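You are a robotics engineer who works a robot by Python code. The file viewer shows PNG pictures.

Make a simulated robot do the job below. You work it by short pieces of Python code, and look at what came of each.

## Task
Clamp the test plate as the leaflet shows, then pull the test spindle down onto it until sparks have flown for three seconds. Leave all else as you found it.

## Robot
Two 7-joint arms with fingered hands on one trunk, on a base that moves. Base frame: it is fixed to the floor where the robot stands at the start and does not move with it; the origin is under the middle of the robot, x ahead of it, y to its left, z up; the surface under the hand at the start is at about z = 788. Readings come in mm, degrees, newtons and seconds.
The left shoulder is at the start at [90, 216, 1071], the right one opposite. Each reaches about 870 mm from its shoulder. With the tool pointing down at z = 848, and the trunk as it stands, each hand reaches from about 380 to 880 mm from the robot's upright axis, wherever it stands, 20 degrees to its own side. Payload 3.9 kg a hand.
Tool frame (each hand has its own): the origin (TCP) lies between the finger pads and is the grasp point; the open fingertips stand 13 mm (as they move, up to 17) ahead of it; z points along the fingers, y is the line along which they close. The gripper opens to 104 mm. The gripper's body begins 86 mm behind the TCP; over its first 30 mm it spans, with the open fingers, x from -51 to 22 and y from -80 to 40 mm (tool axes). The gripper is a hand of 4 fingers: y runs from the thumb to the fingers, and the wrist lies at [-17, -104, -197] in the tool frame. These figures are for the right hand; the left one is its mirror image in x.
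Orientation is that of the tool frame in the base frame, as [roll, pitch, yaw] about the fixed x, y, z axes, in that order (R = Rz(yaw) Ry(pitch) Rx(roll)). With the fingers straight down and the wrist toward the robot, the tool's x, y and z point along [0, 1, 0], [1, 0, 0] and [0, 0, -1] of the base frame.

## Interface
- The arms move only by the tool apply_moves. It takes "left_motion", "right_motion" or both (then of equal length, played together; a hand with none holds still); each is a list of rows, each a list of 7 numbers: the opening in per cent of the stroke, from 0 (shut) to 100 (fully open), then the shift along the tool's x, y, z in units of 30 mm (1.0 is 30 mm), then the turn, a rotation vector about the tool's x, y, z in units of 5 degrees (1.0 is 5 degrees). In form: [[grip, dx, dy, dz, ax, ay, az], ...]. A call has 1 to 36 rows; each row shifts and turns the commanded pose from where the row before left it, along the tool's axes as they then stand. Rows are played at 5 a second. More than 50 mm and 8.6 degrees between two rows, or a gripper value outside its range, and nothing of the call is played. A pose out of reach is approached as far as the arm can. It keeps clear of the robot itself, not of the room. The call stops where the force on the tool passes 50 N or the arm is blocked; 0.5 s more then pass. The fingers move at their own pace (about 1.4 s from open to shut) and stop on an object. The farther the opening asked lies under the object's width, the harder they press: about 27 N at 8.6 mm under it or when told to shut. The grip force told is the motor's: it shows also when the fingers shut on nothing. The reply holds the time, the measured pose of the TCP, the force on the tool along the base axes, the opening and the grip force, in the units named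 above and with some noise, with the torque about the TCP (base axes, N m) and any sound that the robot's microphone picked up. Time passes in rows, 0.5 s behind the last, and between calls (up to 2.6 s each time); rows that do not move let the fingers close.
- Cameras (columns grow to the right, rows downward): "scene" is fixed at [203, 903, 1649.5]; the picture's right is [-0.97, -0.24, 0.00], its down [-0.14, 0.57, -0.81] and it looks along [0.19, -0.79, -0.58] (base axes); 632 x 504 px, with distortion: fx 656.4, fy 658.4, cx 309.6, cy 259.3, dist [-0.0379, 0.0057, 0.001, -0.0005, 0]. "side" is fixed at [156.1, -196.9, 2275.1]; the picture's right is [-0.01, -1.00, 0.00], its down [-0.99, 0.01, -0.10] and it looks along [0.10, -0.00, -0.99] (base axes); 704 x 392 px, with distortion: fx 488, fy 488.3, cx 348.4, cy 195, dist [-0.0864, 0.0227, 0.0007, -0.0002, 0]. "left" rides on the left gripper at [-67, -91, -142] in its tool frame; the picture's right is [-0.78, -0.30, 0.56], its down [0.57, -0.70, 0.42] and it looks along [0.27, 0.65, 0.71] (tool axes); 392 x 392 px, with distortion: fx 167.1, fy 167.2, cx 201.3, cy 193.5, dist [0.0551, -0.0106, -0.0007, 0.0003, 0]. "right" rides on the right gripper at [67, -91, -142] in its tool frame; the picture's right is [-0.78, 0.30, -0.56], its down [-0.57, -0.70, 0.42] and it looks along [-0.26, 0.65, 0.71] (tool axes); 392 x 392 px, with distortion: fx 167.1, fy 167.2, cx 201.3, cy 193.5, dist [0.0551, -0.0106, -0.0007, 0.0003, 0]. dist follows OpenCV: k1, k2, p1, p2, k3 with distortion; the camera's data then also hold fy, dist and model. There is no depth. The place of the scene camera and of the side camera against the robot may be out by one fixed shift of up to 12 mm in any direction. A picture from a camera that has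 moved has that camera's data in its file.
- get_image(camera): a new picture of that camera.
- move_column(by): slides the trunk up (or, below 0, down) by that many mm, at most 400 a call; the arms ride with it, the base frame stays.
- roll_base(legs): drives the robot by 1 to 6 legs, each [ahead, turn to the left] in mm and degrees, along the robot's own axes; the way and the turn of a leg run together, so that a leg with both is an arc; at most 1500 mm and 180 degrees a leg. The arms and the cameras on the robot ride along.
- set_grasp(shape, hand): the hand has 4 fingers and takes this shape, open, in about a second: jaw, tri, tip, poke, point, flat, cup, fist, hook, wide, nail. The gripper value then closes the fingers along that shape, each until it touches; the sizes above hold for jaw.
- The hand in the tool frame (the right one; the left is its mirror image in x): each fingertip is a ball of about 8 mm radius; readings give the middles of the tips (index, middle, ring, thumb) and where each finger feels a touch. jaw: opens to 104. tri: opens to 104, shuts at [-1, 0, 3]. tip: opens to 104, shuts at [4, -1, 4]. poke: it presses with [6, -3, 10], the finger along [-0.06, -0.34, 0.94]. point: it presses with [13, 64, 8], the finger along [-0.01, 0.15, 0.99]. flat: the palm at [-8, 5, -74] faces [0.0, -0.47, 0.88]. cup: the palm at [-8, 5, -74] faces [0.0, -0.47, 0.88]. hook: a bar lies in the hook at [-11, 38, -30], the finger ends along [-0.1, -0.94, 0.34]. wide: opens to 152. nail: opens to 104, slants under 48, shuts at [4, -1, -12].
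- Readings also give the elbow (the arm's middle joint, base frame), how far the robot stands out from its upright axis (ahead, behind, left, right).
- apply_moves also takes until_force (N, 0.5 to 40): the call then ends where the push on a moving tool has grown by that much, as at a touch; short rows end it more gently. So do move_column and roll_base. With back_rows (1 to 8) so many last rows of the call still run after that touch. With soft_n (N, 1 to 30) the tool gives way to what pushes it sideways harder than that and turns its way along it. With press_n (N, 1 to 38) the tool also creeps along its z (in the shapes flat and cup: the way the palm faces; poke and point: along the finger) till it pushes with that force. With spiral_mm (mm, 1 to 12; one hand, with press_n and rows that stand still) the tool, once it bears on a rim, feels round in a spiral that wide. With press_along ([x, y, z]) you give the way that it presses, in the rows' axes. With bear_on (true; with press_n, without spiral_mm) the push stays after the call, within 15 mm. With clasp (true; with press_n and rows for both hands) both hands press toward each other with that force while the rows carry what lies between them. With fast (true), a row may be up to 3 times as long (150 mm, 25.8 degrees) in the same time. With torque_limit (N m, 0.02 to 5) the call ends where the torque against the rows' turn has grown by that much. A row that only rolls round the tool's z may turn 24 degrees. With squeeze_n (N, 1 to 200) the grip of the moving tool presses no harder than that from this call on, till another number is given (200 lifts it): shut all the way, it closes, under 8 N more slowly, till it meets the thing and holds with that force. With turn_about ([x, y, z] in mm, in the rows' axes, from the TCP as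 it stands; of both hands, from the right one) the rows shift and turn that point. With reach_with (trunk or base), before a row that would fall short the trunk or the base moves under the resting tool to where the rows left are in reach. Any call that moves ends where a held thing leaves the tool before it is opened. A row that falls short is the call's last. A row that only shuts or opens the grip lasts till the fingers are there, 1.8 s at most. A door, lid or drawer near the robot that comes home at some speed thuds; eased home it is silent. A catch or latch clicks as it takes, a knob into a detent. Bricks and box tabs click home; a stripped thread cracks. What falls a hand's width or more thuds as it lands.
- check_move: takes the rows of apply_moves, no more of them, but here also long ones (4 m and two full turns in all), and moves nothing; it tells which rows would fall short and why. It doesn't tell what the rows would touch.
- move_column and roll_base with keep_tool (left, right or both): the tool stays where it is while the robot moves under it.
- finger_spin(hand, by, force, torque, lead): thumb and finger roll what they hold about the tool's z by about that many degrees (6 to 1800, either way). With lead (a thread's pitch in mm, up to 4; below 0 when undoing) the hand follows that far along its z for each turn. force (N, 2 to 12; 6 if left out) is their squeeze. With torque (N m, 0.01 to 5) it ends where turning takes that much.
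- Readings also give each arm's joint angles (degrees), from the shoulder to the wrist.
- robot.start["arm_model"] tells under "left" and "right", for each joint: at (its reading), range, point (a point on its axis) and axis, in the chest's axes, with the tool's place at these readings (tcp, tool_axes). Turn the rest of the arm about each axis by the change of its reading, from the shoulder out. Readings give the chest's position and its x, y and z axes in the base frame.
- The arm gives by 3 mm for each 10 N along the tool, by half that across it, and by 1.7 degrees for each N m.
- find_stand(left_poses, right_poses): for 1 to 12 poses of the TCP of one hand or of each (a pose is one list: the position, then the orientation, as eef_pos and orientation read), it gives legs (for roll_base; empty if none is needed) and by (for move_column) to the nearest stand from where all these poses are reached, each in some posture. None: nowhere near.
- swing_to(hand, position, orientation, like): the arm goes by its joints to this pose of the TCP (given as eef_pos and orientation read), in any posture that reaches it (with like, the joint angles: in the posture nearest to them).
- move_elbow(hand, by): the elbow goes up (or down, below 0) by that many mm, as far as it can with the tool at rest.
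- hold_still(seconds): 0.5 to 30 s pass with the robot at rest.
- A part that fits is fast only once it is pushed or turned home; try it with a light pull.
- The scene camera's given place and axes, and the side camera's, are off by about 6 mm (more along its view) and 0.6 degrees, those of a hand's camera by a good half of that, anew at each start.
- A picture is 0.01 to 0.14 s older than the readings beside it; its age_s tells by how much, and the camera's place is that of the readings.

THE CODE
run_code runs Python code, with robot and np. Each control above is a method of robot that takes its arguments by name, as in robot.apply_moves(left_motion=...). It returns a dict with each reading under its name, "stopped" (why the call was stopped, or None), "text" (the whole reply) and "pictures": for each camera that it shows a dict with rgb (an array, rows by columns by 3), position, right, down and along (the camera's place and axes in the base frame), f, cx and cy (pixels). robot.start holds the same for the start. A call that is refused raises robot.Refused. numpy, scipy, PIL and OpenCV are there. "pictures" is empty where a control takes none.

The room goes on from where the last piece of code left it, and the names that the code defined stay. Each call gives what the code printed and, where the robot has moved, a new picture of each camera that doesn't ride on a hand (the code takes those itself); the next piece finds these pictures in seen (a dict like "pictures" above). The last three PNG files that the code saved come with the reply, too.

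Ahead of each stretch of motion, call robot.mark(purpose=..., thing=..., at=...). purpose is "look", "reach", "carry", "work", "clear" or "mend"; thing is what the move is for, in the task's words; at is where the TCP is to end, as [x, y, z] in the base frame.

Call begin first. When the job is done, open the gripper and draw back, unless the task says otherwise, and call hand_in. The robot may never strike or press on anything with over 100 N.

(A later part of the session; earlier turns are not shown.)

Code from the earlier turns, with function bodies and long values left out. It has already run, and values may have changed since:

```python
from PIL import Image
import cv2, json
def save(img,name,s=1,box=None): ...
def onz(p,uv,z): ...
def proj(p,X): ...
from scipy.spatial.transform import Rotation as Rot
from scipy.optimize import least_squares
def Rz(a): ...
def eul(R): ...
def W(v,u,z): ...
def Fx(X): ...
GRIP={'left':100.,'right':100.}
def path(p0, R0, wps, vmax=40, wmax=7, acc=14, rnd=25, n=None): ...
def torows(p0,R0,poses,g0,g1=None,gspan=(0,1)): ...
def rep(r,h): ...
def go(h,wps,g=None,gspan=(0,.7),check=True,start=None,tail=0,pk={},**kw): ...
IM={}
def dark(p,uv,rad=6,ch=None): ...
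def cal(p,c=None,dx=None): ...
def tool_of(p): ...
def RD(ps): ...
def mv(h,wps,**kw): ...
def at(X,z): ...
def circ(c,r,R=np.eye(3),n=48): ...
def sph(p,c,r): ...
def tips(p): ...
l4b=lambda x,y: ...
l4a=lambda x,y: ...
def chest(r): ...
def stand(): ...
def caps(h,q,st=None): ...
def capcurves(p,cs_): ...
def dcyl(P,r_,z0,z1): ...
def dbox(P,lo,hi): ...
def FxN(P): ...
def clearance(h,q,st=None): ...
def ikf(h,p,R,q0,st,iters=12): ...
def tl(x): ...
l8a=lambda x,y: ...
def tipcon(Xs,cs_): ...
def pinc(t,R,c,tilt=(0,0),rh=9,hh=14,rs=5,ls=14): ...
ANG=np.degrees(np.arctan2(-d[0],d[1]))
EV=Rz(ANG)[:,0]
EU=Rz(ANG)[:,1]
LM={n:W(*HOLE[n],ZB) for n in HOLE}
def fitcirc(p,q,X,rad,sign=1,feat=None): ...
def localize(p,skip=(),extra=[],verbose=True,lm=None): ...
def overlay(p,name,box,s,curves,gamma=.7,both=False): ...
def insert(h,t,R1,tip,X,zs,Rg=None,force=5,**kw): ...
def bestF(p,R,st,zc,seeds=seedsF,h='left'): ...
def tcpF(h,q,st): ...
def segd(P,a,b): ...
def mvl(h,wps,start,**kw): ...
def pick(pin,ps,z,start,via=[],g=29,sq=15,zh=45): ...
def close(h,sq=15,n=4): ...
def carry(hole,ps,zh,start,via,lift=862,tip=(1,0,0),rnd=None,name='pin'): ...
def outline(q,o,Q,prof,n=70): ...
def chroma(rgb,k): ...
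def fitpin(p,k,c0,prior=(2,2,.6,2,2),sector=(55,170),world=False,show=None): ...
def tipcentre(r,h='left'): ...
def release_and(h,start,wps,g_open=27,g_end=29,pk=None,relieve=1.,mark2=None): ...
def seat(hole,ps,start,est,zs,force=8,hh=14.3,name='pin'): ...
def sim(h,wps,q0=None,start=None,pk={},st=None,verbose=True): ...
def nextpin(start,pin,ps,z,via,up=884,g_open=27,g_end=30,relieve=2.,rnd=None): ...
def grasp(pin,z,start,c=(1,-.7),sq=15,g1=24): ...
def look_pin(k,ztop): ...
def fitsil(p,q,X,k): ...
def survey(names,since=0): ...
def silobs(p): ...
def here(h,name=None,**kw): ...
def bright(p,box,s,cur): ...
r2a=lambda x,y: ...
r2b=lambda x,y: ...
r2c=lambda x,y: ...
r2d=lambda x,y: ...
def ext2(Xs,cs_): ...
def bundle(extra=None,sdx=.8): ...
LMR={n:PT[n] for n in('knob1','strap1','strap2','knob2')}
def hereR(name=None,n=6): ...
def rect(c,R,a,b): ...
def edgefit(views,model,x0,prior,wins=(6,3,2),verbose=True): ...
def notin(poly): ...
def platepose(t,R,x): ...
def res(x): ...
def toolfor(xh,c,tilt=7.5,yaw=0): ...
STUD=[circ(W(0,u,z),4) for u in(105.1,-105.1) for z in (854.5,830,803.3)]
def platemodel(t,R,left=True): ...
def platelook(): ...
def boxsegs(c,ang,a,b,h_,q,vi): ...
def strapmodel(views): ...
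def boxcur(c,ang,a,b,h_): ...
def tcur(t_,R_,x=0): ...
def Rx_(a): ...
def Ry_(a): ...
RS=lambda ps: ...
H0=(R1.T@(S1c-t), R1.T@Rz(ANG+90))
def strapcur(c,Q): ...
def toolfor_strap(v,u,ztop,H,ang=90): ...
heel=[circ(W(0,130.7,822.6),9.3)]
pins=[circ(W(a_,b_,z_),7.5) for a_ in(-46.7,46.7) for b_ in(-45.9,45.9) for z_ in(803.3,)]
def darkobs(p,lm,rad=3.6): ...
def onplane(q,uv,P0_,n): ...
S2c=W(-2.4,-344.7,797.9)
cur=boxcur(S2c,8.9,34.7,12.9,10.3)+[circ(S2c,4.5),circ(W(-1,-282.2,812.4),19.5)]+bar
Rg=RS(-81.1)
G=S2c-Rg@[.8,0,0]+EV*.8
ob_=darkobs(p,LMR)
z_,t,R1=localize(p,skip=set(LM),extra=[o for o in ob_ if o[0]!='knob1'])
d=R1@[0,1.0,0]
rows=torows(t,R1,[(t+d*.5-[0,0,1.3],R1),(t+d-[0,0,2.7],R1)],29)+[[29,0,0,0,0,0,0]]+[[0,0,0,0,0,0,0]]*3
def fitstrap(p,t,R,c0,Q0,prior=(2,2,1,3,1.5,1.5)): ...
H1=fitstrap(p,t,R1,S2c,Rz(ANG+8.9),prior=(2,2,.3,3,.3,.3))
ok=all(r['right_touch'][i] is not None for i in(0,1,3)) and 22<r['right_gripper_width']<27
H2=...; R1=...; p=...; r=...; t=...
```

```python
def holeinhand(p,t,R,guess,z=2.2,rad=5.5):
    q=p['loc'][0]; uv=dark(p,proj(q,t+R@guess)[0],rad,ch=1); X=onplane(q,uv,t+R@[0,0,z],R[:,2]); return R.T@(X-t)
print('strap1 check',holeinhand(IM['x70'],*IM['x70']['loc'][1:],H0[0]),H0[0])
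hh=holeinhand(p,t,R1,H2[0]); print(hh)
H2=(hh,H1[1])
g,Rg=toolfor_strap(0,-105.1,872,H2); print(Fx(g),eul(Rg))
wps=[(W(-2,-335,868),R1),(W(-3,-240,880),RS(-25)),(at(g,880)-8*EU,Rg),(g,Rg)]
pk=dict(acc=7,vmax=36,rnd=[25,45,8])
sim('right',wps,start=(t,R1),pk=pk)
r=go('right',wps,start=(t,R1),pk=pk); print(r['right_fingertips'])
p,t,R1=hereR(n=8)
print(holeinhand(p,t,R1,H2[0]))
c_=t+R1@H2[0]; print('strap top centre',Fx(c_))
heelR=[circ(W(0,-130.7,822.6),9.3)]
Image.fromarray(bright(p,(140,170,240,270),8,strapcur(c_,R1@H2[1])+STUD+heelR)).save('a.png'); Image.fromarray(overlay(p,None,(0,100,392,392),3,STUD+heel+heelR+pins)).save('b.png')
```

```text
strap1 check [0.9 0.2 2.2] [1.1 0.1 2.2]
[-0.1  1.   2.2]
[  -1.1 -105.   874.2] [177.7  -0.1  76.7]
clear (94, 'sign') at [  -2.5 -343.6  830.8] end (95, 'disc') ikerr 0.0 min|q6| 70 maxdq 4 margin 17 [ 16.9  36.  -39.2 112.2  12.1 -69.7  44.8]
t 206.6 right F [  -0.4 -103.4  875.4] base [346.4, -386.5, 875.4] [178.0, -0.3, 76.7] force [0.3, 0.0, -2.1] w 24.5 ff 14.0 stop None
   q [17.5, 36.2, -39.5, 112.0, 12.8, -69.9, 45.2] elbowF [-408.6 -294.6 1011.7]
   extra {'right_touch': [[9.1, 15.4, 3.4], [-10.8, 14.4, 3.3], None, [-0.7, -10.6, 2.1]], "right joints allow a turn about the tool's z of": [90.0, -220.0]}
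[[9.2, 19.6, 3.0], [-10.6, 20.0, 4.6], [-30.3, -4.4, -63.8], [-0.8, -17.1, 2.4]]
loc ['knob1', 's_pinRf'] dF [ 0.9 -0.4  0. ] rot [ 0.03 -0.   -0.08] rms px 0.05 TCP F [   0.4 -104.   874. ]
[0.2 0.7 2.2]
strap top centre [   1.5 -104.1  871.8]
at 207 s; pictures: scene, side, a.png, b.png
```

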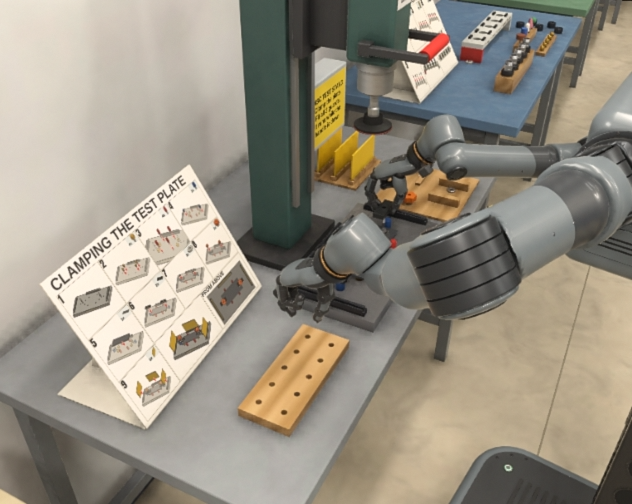

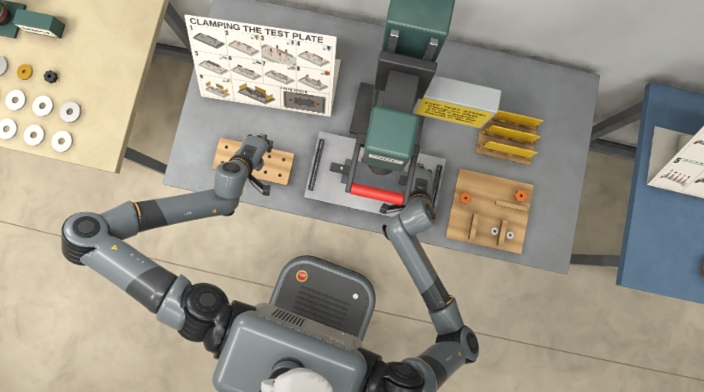

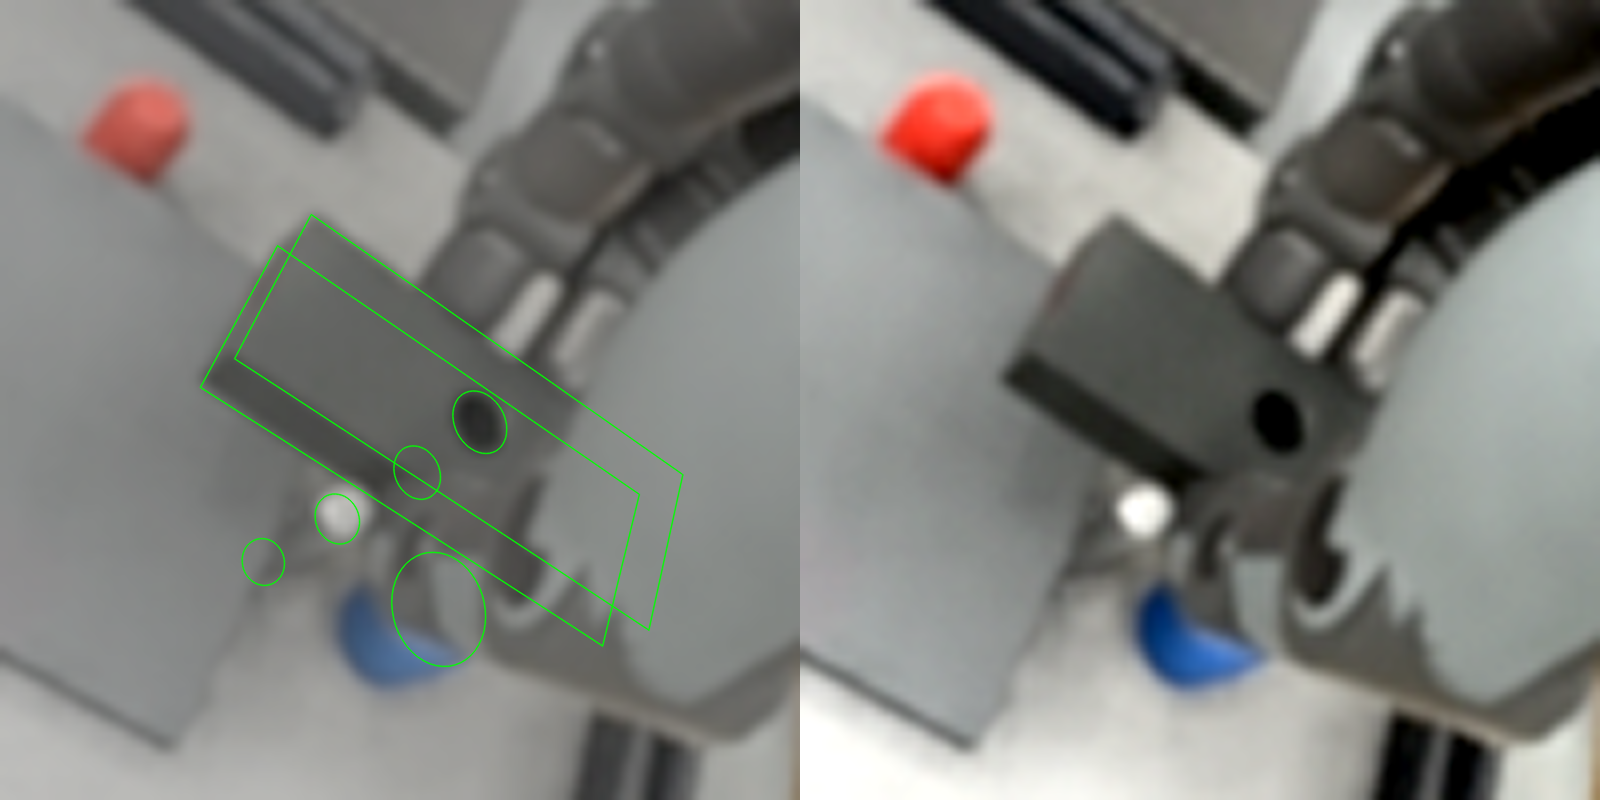

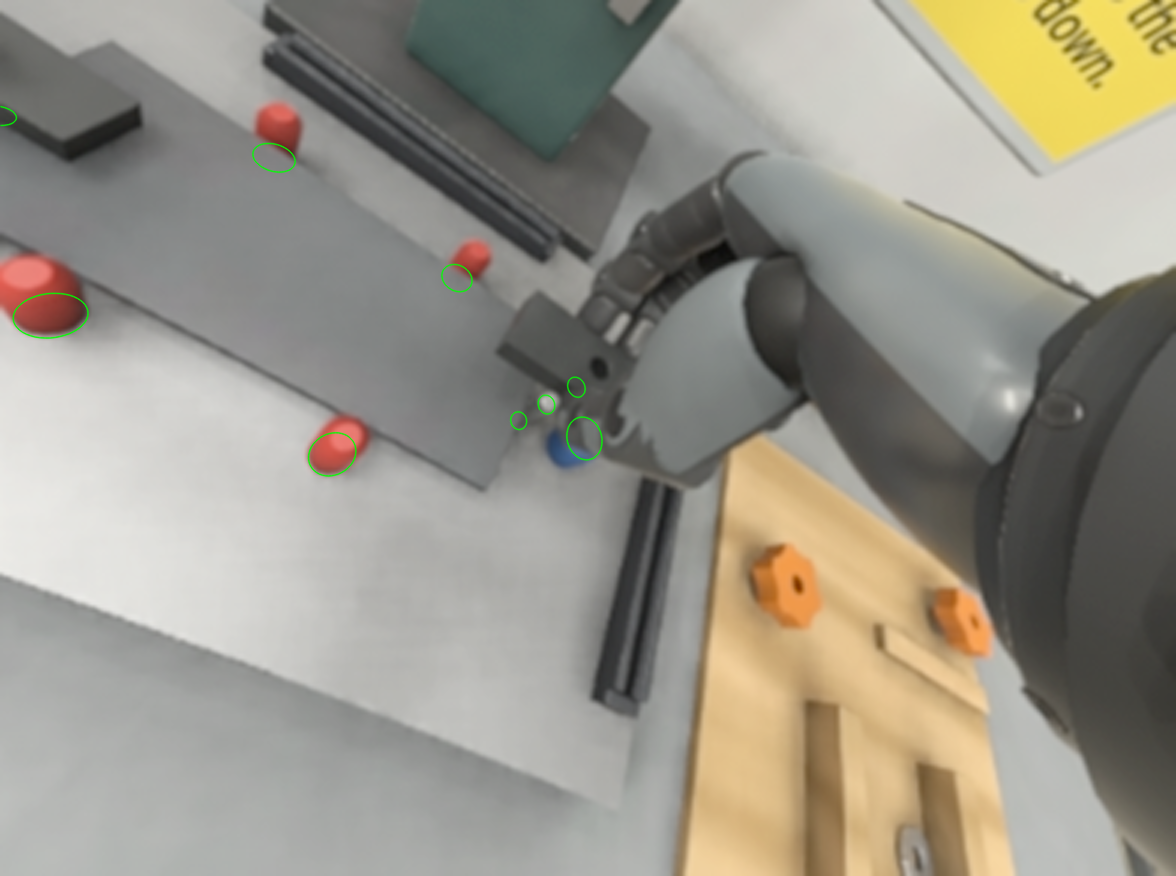

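```python
def studcur(v,u,zs=(803.3,830,851.5),r=4): 
    return [circ(W(v,u,z),r) for z in zs]+[circ(W(v,u,854),2.8)]
out=[]
for k in ('x56','x58','x62','x70','x75'):
    im=IM[k]; c0=proj(im['loc'][0],W(0,-105,835))[0].astype(int)
    a=bright(im,(c0[0]-20,c0[1]-12,c0[0]+20,c0[1]+12),12,studcur(0,-105.1)+heelR); out.append(a)
Image.fromarray(np.vstack(out)).save('a.png')
out=[]
for k in ('x56','x58','x62'):
    im=IM[k]; c0=proj(im['loc'][0],W(0,105,832))[0].astype(int)
    a=bright(im,(c0[0]-25,c0[1]-25,c0[0]+25,c0[1]+25),10,studcur(0,105.1)+heel); out.append(a)
Image.fromarray(np.vstack(out)).save('b.png')
c0=proj(p['loc'][0],W(0,-105,825))[0].astype(int)
Image.fromarray(bright(p,(c0[0]-20,c0[1]-15,c0[0]+20,c0[1]+20),20,studcur(0,-105.1)+[circ(W(0,-130.7,z),9.3) for z in(803.3,822.6)])).save('c.png')
```

```text
at 207 s; pictures: a.png, b.png, c.png
```

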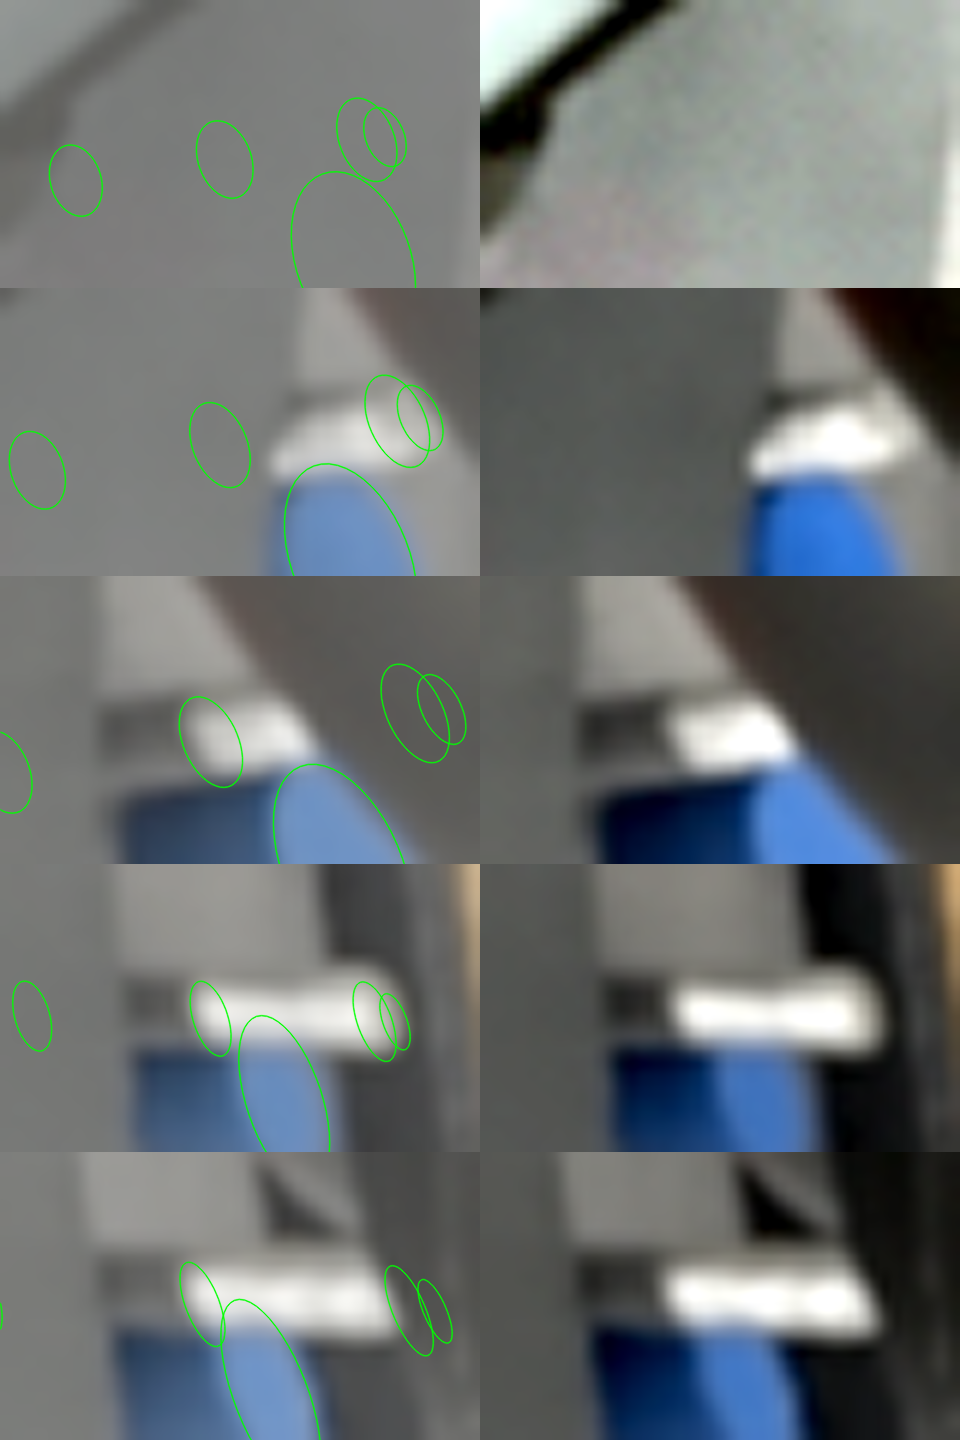

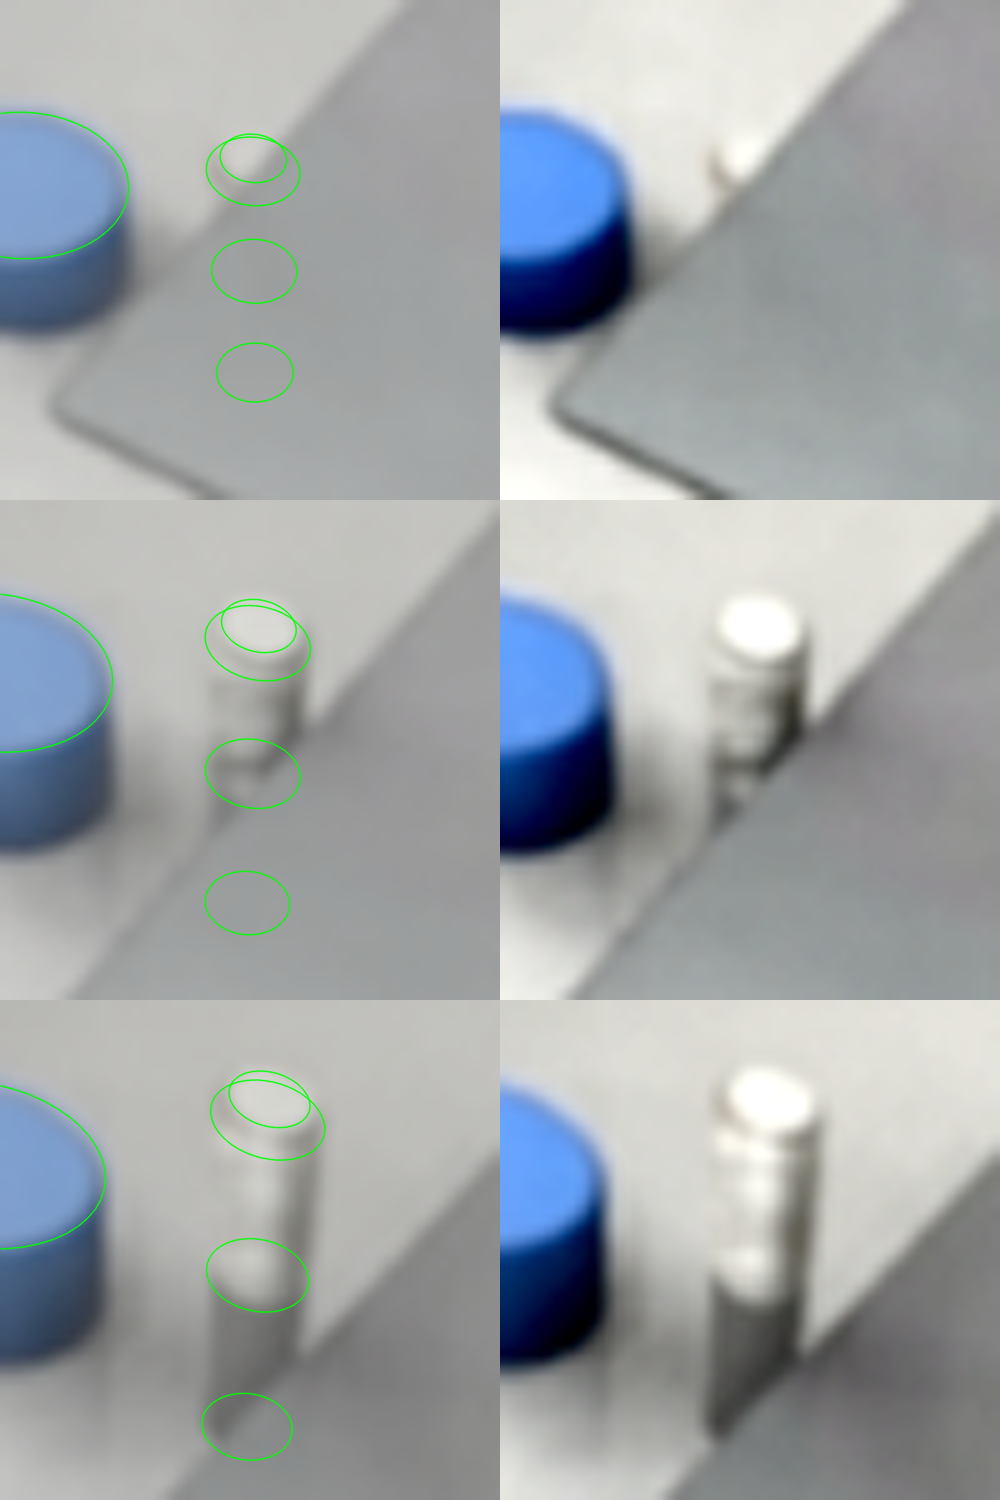

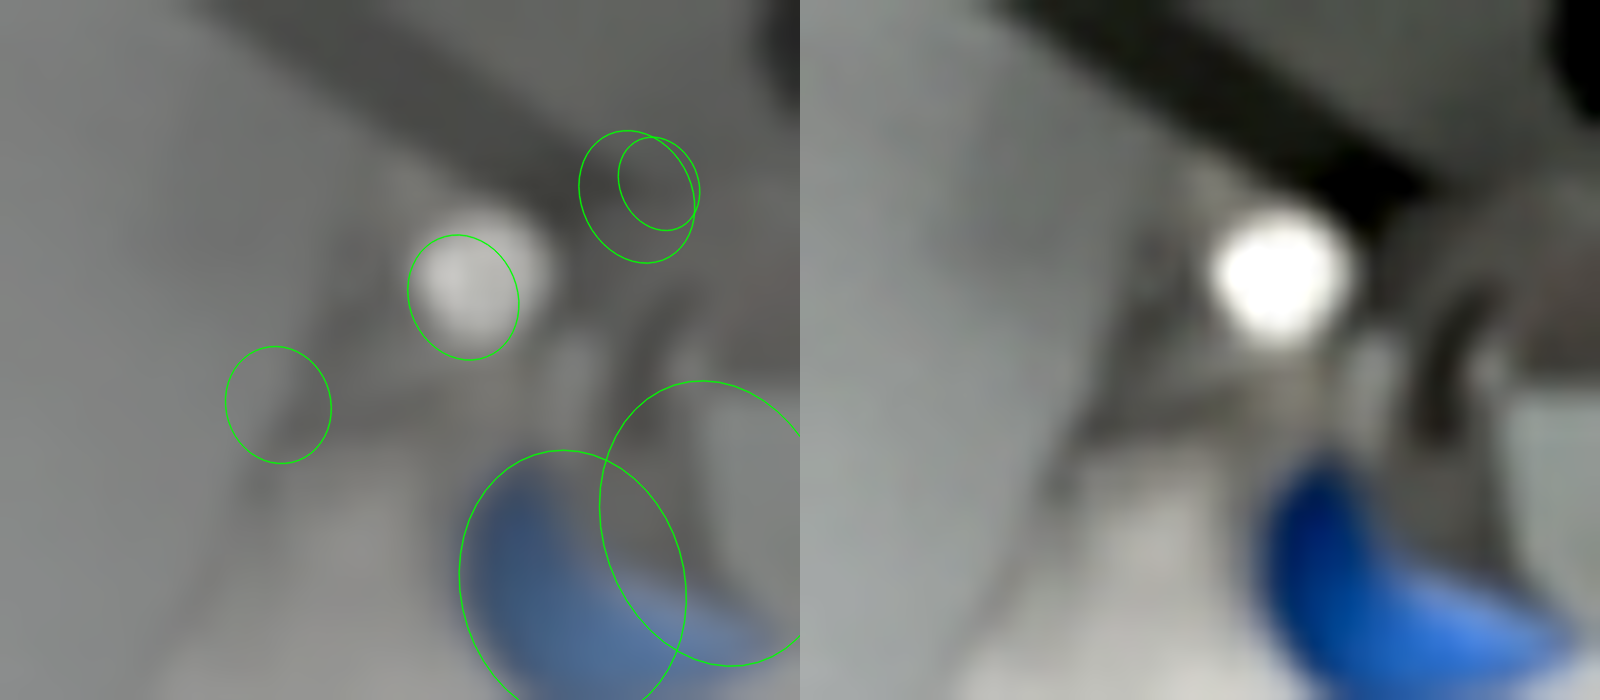

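```python
H2=(np.array([.2,.7,2.2]),H2[1]); STR=(0.6,-105.0)
g,Rg=toolfor_strap(*STR,866,H2)
r=robot.apply_moves(right_motion=torows(t,R1,[(at(g,g[2]+3),Rg),(g,Rg)],0)); rep(r,'right')
p,t,R1=hereR(n=8); c_=t+R1@H2[0]; print(Fx(c_))
err=Fx(c_)[:2]-STR
if np.abs(err).max()<1.6:
    dzt=g[2]-866
    rows=torows(t,R1,[(at(g,z+dzt),Rg) for z in (864.5,863,861.5,860,858,855,851,846,841,837,835,833.5,832,831)],0)
    r=robot.apply_moves(right_motion=rows,until_force=3.5); rep(r,'right'); print(r['right_fingertips'],r['right_wrist_torque'])
    p,t,R1=hereR(n=8); c_=t+R1@H2[0]; print(Fx(c_))
Image.fromarray(bright(p,(140,170,240,270),8,strapcur(c_,R1@H2[1])+studcur(*STR))).save('b.png')
```

```text
t 207.5 right F [  -1.2 -105.8  870. ] base [345.1, -388.7, 870.0] [177.8, 0.2, 76.7] force [0.3, -0.3, -1.2] w 24.5 ff 14.5 stop None
   q [17.0, 36.2, -39.9, 111.6, 11.8, -69.1, 45.2] elbowF [-410.2 -296.  1008.7]
   extra {'right_touch': [[8.8, 14.8, 2.7], [-10.6, 14.6, 2.8], None, [-0.1, -10.8, 2.0]], "right joints allow a turn about the tool's z of": [90.0, -220.0]}
loc ['knob1', 's_pinRf'] dF [ 0.6  1.4 -0.2] rot [ 0.06 -0.01 -0.08] rms px 0.06 TCP F [  -0.9 -105.8  868.3]
[  -0.1 -105.6  866.1]
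t 210.0 right F [  -0.6 -105.   846.3] base [345.8, -388.0, 846.3] [177.4, -0.2, 76.8] force [-0.2, 0.2, -1.6] w 22.8 ff 13.7 stop stopped in row 10 (right hand): the force on the tool changed by as much as was asked; the commanded pose now lies on the row's line, as far along as the tool got
   q [15.8, 35.2, -40.9, 108.6, 9.7, -65.4, 45.6] elbowF [-414.7 -289.4 1002.2]
   extra {'right_touch': [[9.5, 15.0, 4.5], [-10.5, 14.1, 3.3], None, [0.0, -10.6, 2.9]], "right joints allow a turn about the tool's z of": [100.0, -220.0], 'stopped in row 10 (right hand)': "the force on the tool changed by as much as was asked; the commanded pose now lies on the row's line, as far along as the tool got"}
[[8.9, 20.1, 4.6], [-10.8, 19.9, 3.2], [-30.3, -4.4, -63.8], [-0.8, -17.1, 2.4]] [0.02, 0.02, 0.03]
loc ['knob1', 's_pinRf'] dF [ 1.   0.5 -0.5] rot [ 0.12 -0.01 -0.12] rms px 0.10 TCP F [   0.1 -104.9  846.2]
[   0.9 -104.7  844. ]
at 210 s; pictures: scene, side, b.png
```

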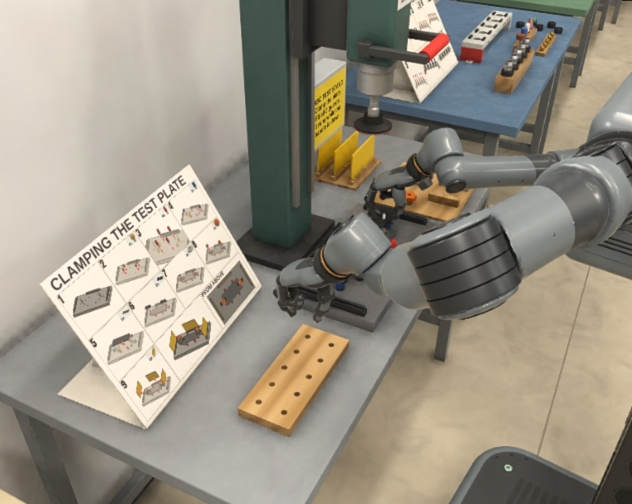

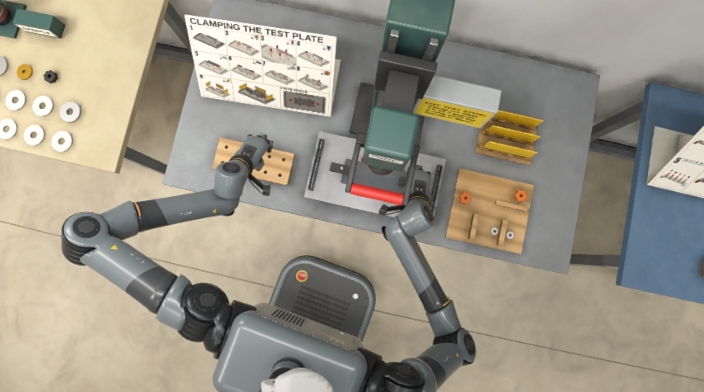

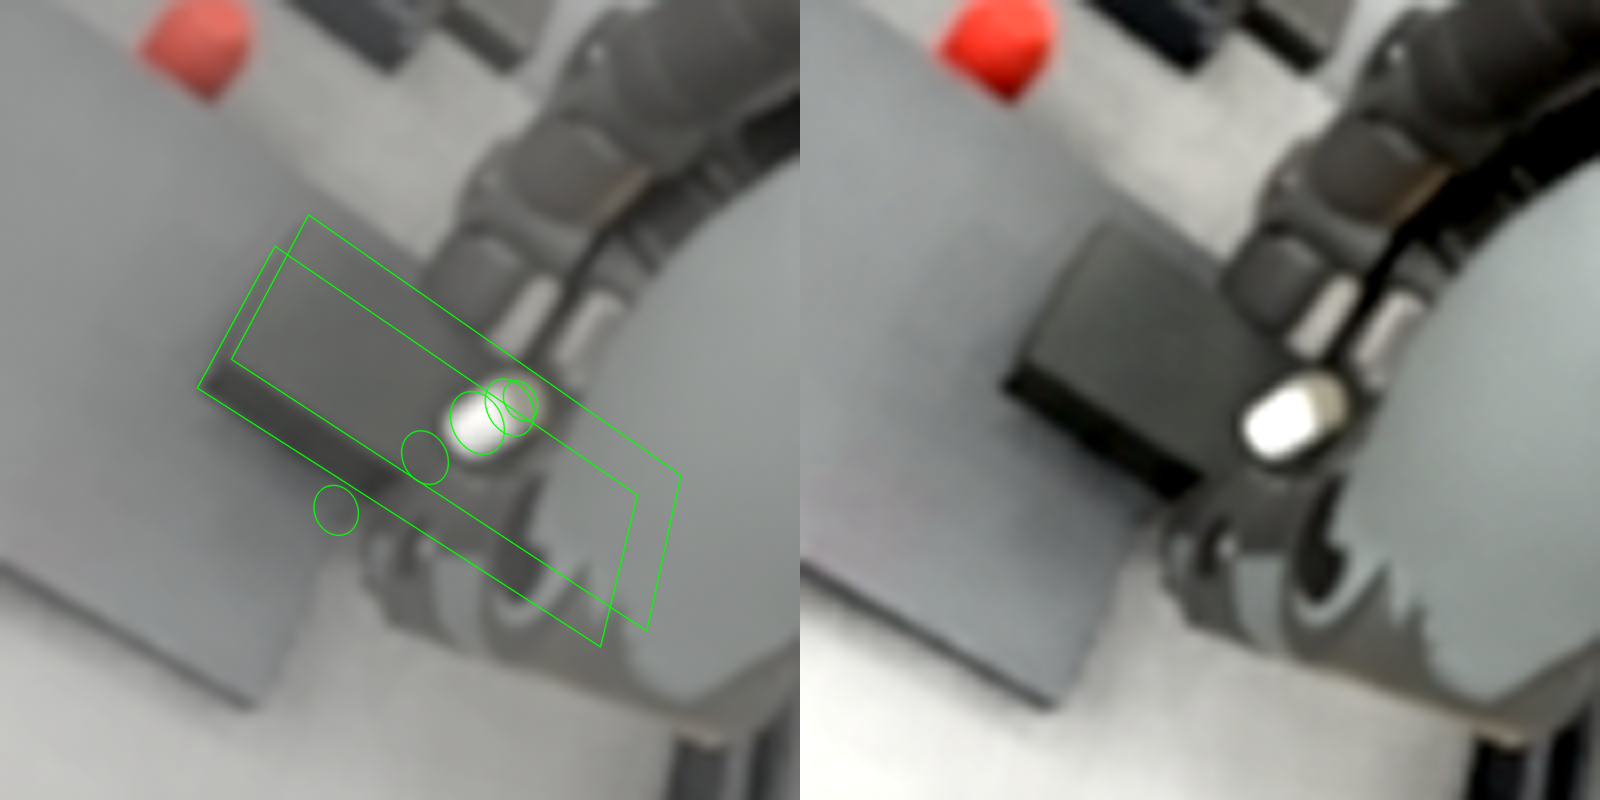

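```python
rows=torows(t,R1,[(t-[0,0,z],R1) for z in (1.5,3,5,7,9,10.5,12,13)],0)
r=robot.apply_moves(right_motion=rows,until_force=4); rep(r,'right'); print(r['right_fingertips'],r['right_wrist_torque'])
p,t,R1=hereR(n=8); c_=t+R1@H2[0]; print(Fx(c_))
Image.fromarray(bright(p,(140,170,240,270),8,strapcur(c_,R1@H2[1])+studcur(*STR))).save('b.png')
```

```text
t 212.0 right F [  -0.2 -105.3  838.5] base [346.2, -388.4, 838.5] [177.4, -0.2, 76.8] force [-0.1, -0.1, 0.7] w 22.6 ff 13.9 stop stopped in row 7 (right hand): the force on the tool changed by as much as was asked; the commanded pose now lies on the row's line, as far along as the tool got
   q [15.4, 34.9, -41.2, 107.6, 9.0, -64.2, 45.7] elbowF [-419.8 -290.2 1002.6]
   extra {'right_touch': [[8.9, 15.3, 3.9], [-11.1, 14.0, 2.8], None, [0.0, -11.0, 2.6]], "right joints allow a turn about the tool's z of": [100.0, -220.0], 'stopped in row 7 (right hand)': "the force on the tool changed by as much as was asked; the commanded pose now lies on the row's line, as far along as the tool got"}
[[8.9, 20.1, 4.6], [-10.8, 19.9, 3.2], [-30.3, -4.4, -63.8], [-0.8, -17.1, 2.4]] [0.04, 0.02, 0.01]
loc ['knob1', 's_pinRf'] dF [ 0.2  1.  -1. ] rot [ 0.13 -0.02 -0.04] rms px 0.08 TCP F [  -0.1 -105.5  837.9]
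[   0.7 -105.3  835.8]
at 212 s; pictures: scene, side, b.png
```

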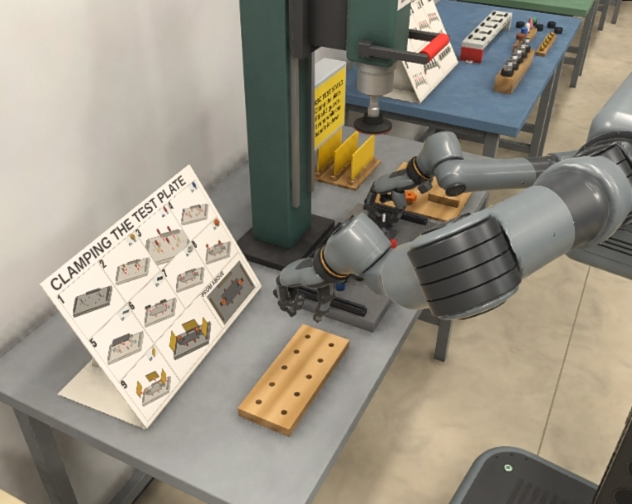

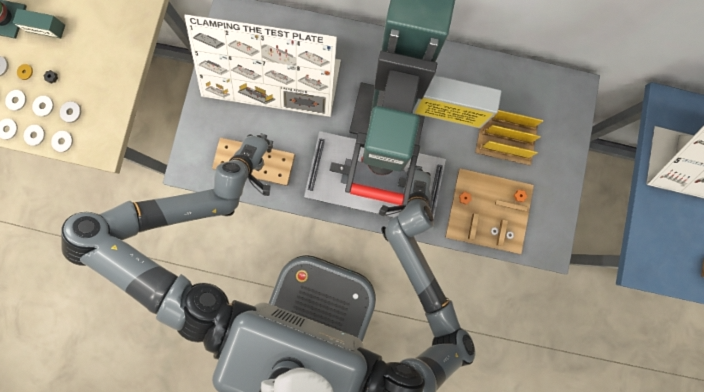

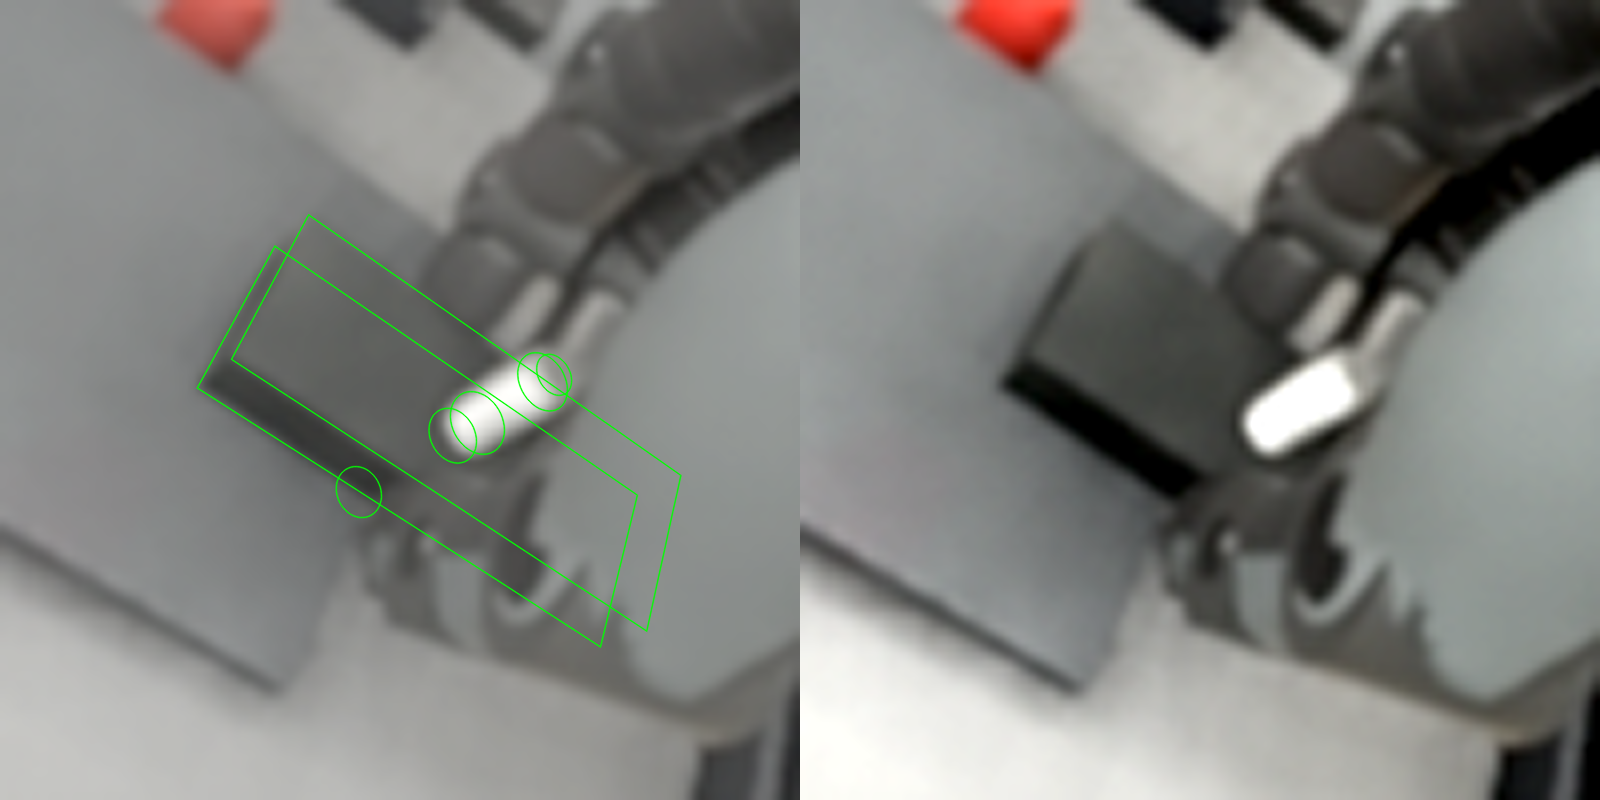

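```python
robot.mark(purpose='reach',thing='first washer',at=list(map(float,W(-79.9,-446.5,795))))
t1=t+[0,0,.5]
rows=torows(t,R1,[(t1,R1)],36)+[[36,0,0,0,0,0,0]]*2
wps=[(at(t,886),R1),(W(-40,-260,880),RD(0)),(W(-78,-435,862),RD(0)),(W(-79,-446,846),RD(0))]
pk=dict(acc=8,rnd=[12,45,14])
sim('right',wps,start=(t1,R1),pk=pk)
ps_=path(t1,R1,wps,**pk); print([list(map(int,Fx(a[0]).round())) for a in ps_[:7]])
rows+=torows(t1,R1,ps_,36); print(len(rows))
r=robot.apply_moves(right_motion=rows); GRIP['right']=36; rep(r,'right')
r=robot.set_grasp(shape='nail',hand='right'); GRIP['right']=100; rep(r,'right'); print(r['right_fingertips']); print(r['text'][-300:])
p,t,R1=hereR(n=8)
wc=[circ(W(-78.3,-393,790),11.5),circ(W(-79.9,-442.7,790),11.5)]
Image.fromarray(bright(p,(80,170,220,310),6,wc)).save('a.png'); save(p,'b.png',2.5)
```

```text
clear (95, 'disc') at [  -0.2 -105.7  876.5] end (320, 'sign') ikerr 0.0 min|q6| 43 maxdq 6 margin 27 [ -4.   66.2 -10.7  98.2  61.2 -43.    4.5]
[[0, -106, 843], [0, -106, 856], [0, -106, 876], [-6, -128, 885], [-15, -163, 884], [-25, -201, 882], [-34, -239, 881]]
18
t 216.9 right F [ -78.5 -446.5  848.5] base [190.3, -701.9, 848.5] [-180.0, 0.3, 77.0] force [-0.3, -0.9, 0.0] w 37.3 ff 0.1 stop None
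   q [-3.9, 65.3, -9.8, 98.3, 60.9, -44.1, 3.6] elbowF [-521.8 -395.  1110.1]
   extra {"right joints allow a turn about the tool's z of": [190.0, -110.0]}
t 217.8 right F [ -78.4 -446.5  848.3] base [190.5, -701.9, 848.3] [-180.0, 0.3, 77.0] force [0.0, 0.7, 0.5] w 94.3 ff 0.1 stop None
   q [-3.9, 65.3, -9.9, 98.3, 60.9, -44.1, 3.7] elbowF [-521.8 -395.  1110.1]
[[12.5, 55.1, 4.9], [-11.6, -3.3, -41.6], [-29.9, -7.0, -54.0], [-0.1, -58.8, 0.7]]
.7]
right_elbow: [-228.7, -548.3, 1110.1]
trunk travel left (down, up): [-689.0, 251.0]
robot x, y, heading: [-130.7, -64.8, -21.4]
stands out: [596.0, 243.0, 579.0, 554.0]
chest position: [-131.1, -63.5, 1235.1]
chest axes: [[0.9324, -0.3614, -0.0001], [0.3614, 0.9324, 0.0], [0.0001, -0.0001, 1.0]]
loc ['knob1'] dF [-0.3  0.6  0. ] rot [ 0.01 -0.    0.02] rms px 0.02 TCP F [ -78.9 -445.7  847.2]
at 219 s; pictures: scene, side, a.png, b.png
```

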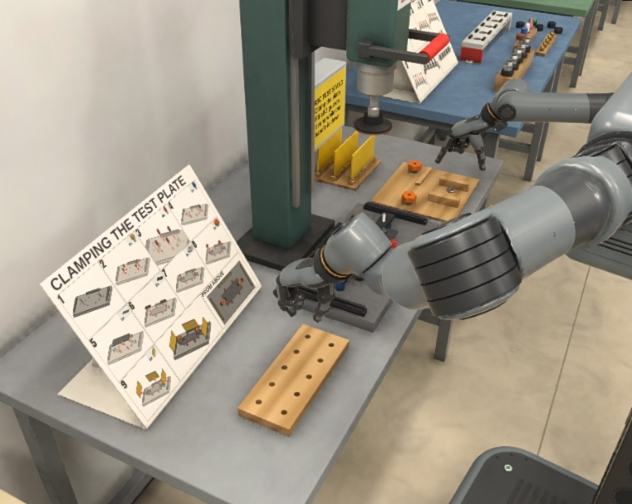

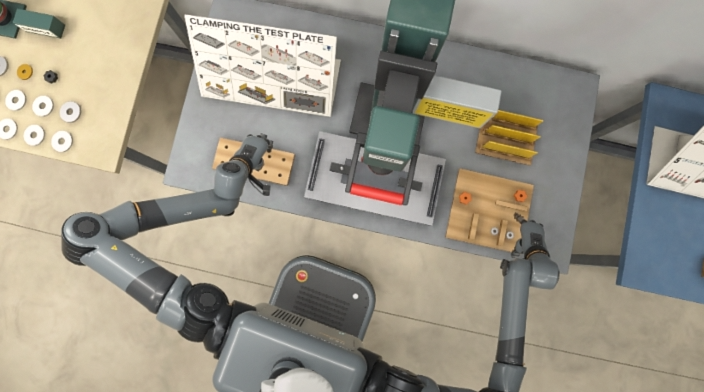

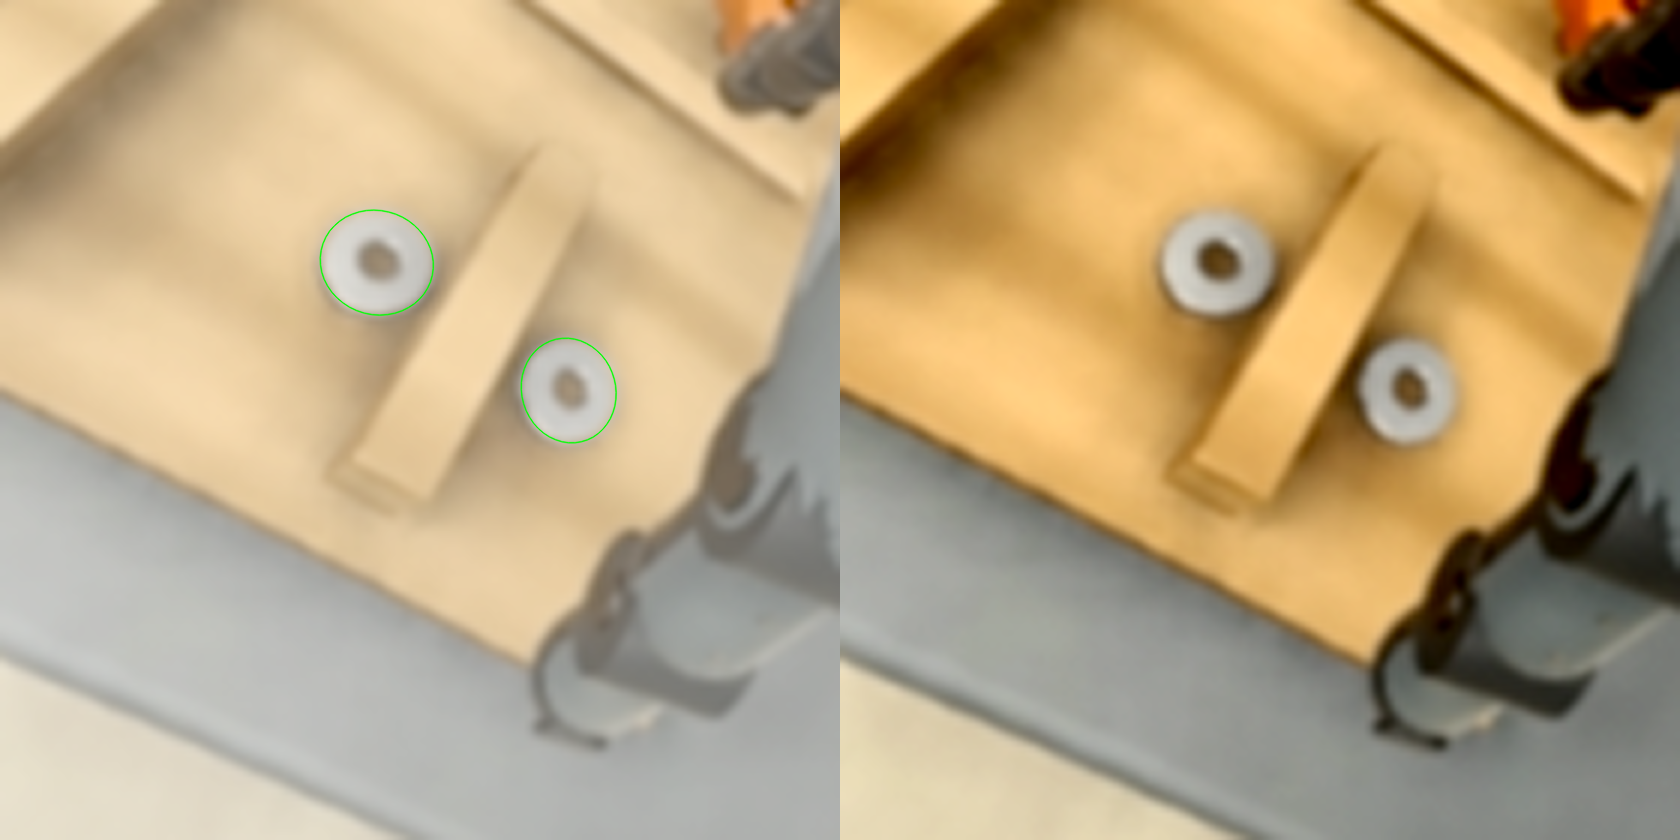

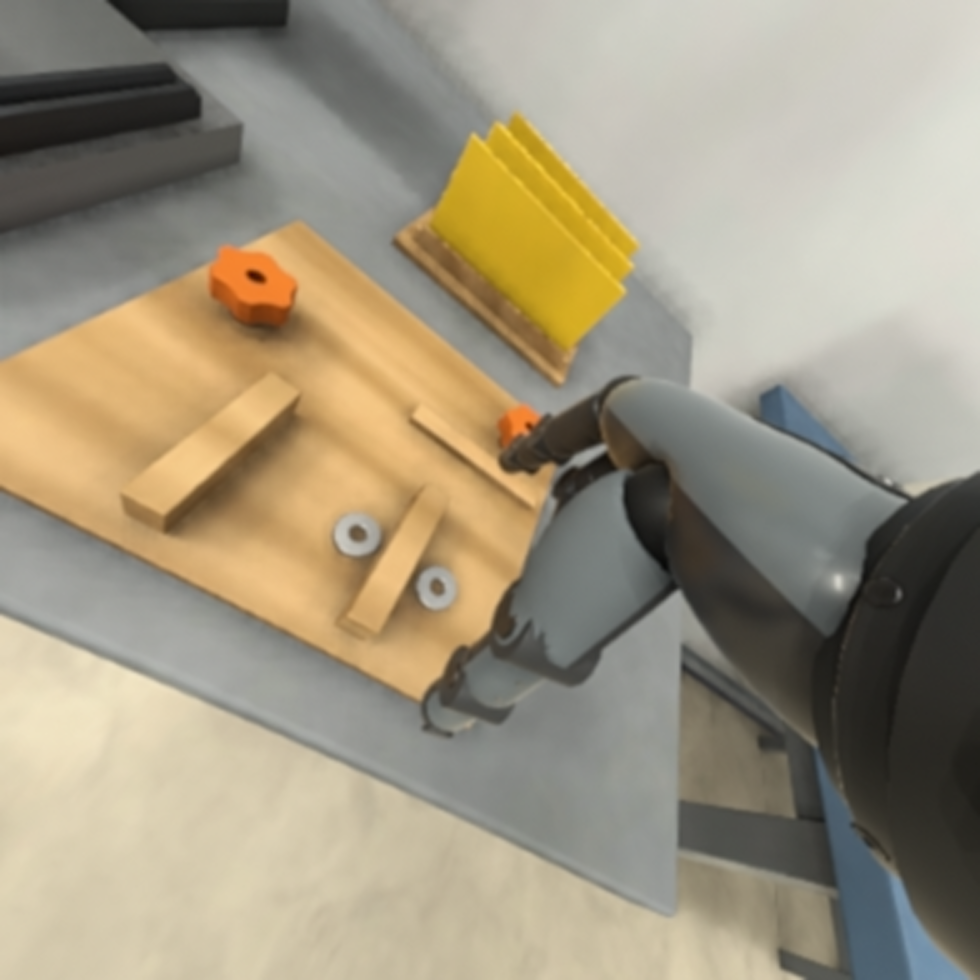

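```python
def blue(a): return a[...,2]-a[...,0]*.8
def fitwasher(p,X,r0=11.7):
    q=p['loc'][0]; g=blue(p['rgb'].astype(np.float32)); X=np.array(X,float); rr=r0
    for it,w in enumerate((3.5,2,1.5)):
        cur=proj(q,circ(X,rr,n=37)[:-1]); c=cur.mean(0); nr=cur-c; nr/=np.linalg.norm(nr,axis=1)[:,None]
        ts=np.arange(-w,w+.01,.125); pts=cur[:,None]+nr[:,None]*ts[None,:,None]
        f=lambda P_: cv2.remap(g,P_[...,0].astype(np.float32),P_[...,1].astype(np.float32),cv2.INTER_CUBIC)
        gr=-(f(pts+.6*nr[:,None])-f(pts-.6*nr[:,None])); m=gr.max(1); ok=m>.5*np.percentile(m,70)
        wt=np.clip(gr-.6*m[:,None],0,None); e=(wt*ts).sum(1)/(wt.sum(1)+1e-9)
        P_=np.array([onz(q,u_,X[2]) for u_ in (cur+nr*e[:,None])[ok]])
        s=least_squares(lambda x:np.r_[np.hypot(P_[:,0]-x[0],P_[:,1]-x[1])-x[2],(x[2]-r0)*.5],[X[0],X[1],rr],loss='cauchy',f_scale=.3); X[:2]=s.x[:2]; rr=s.x[2]
    print('washer F',Fx(X),'r %.2f n %d rms %.2f'%(rr,ok.sum(),np.sqrt(np.mean(s.fun**2)))); return X
WA1=fitwasher(p,W(-78.3,-393,789)); WA2=fitwasher(p,W(-79.9,-442.7,789))
G=WA2-RD(0)@[4,-1,0]
r=go('right',[(at(G,812),RD(0))],g=33,gspan=(0,.5),start=(t,R1),pk=dict(acc=5),tail=2); print(r['right_fingertips'])
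p,t,R1=hereR(n=8)
WA1=fitwasher(p,WA1); WA2=fitwasher(p,WA2)
wc=[circ(WA1,11.7),circ(WA2,11.7)]
Image.fromarray(bright(p,(120,150,260,290),6,wc+[sph(cal(p),t+R1@np.array(f),7) for f in r['right_fingertips']])).save('a.png')
```

```text
washer F [ -77.8 -393.3  789. ] r 11.57 n 36 rms 0.18
washer F [ -79.6 -442.9  789. ] r 11.64 n 36 rms 0.20
t 222.8 right F [ -76.2 -448.8  813.7] base [192.0, -704.7, 813.7] [-179.9, 0.1, 76.5] force [-0.6, -0.1, -1.3] w 36.1 ff 5.3 stop None
   q [-2.1, 61.8, -13.1, 93.6, 58.9, -41.4, 2.0] elbowF [-513.7 -383.3 1089.8]
   extra {'left_mean force': [-0.27, -0.14, -0.15], 'right_mean force': [-0.07, -0.15, 0.0], "right joints allow a turn about the tool's z of": [180.0, -90.0]}
[[9.9, 23.5, -12.2], [-11.0, -2.4, -45.9], [-29.9, -7.0, -54.0], [0.7, -24.3, -12.7]]
loc ['knob1'] dF [-0.  0. -0.] rot [-0.  0.  0.] rms px 0.00 TCP F [ -77.5 -447.6  811.5]
washer F [ -77.2 -392.8  789. ] r 11.57 n 36 rms 0.22
washer F [ -78.6 -442.2  789. ] r 11.67 n 35 rms 0.25
at 223 s; pictures: scene, side, a.png
```

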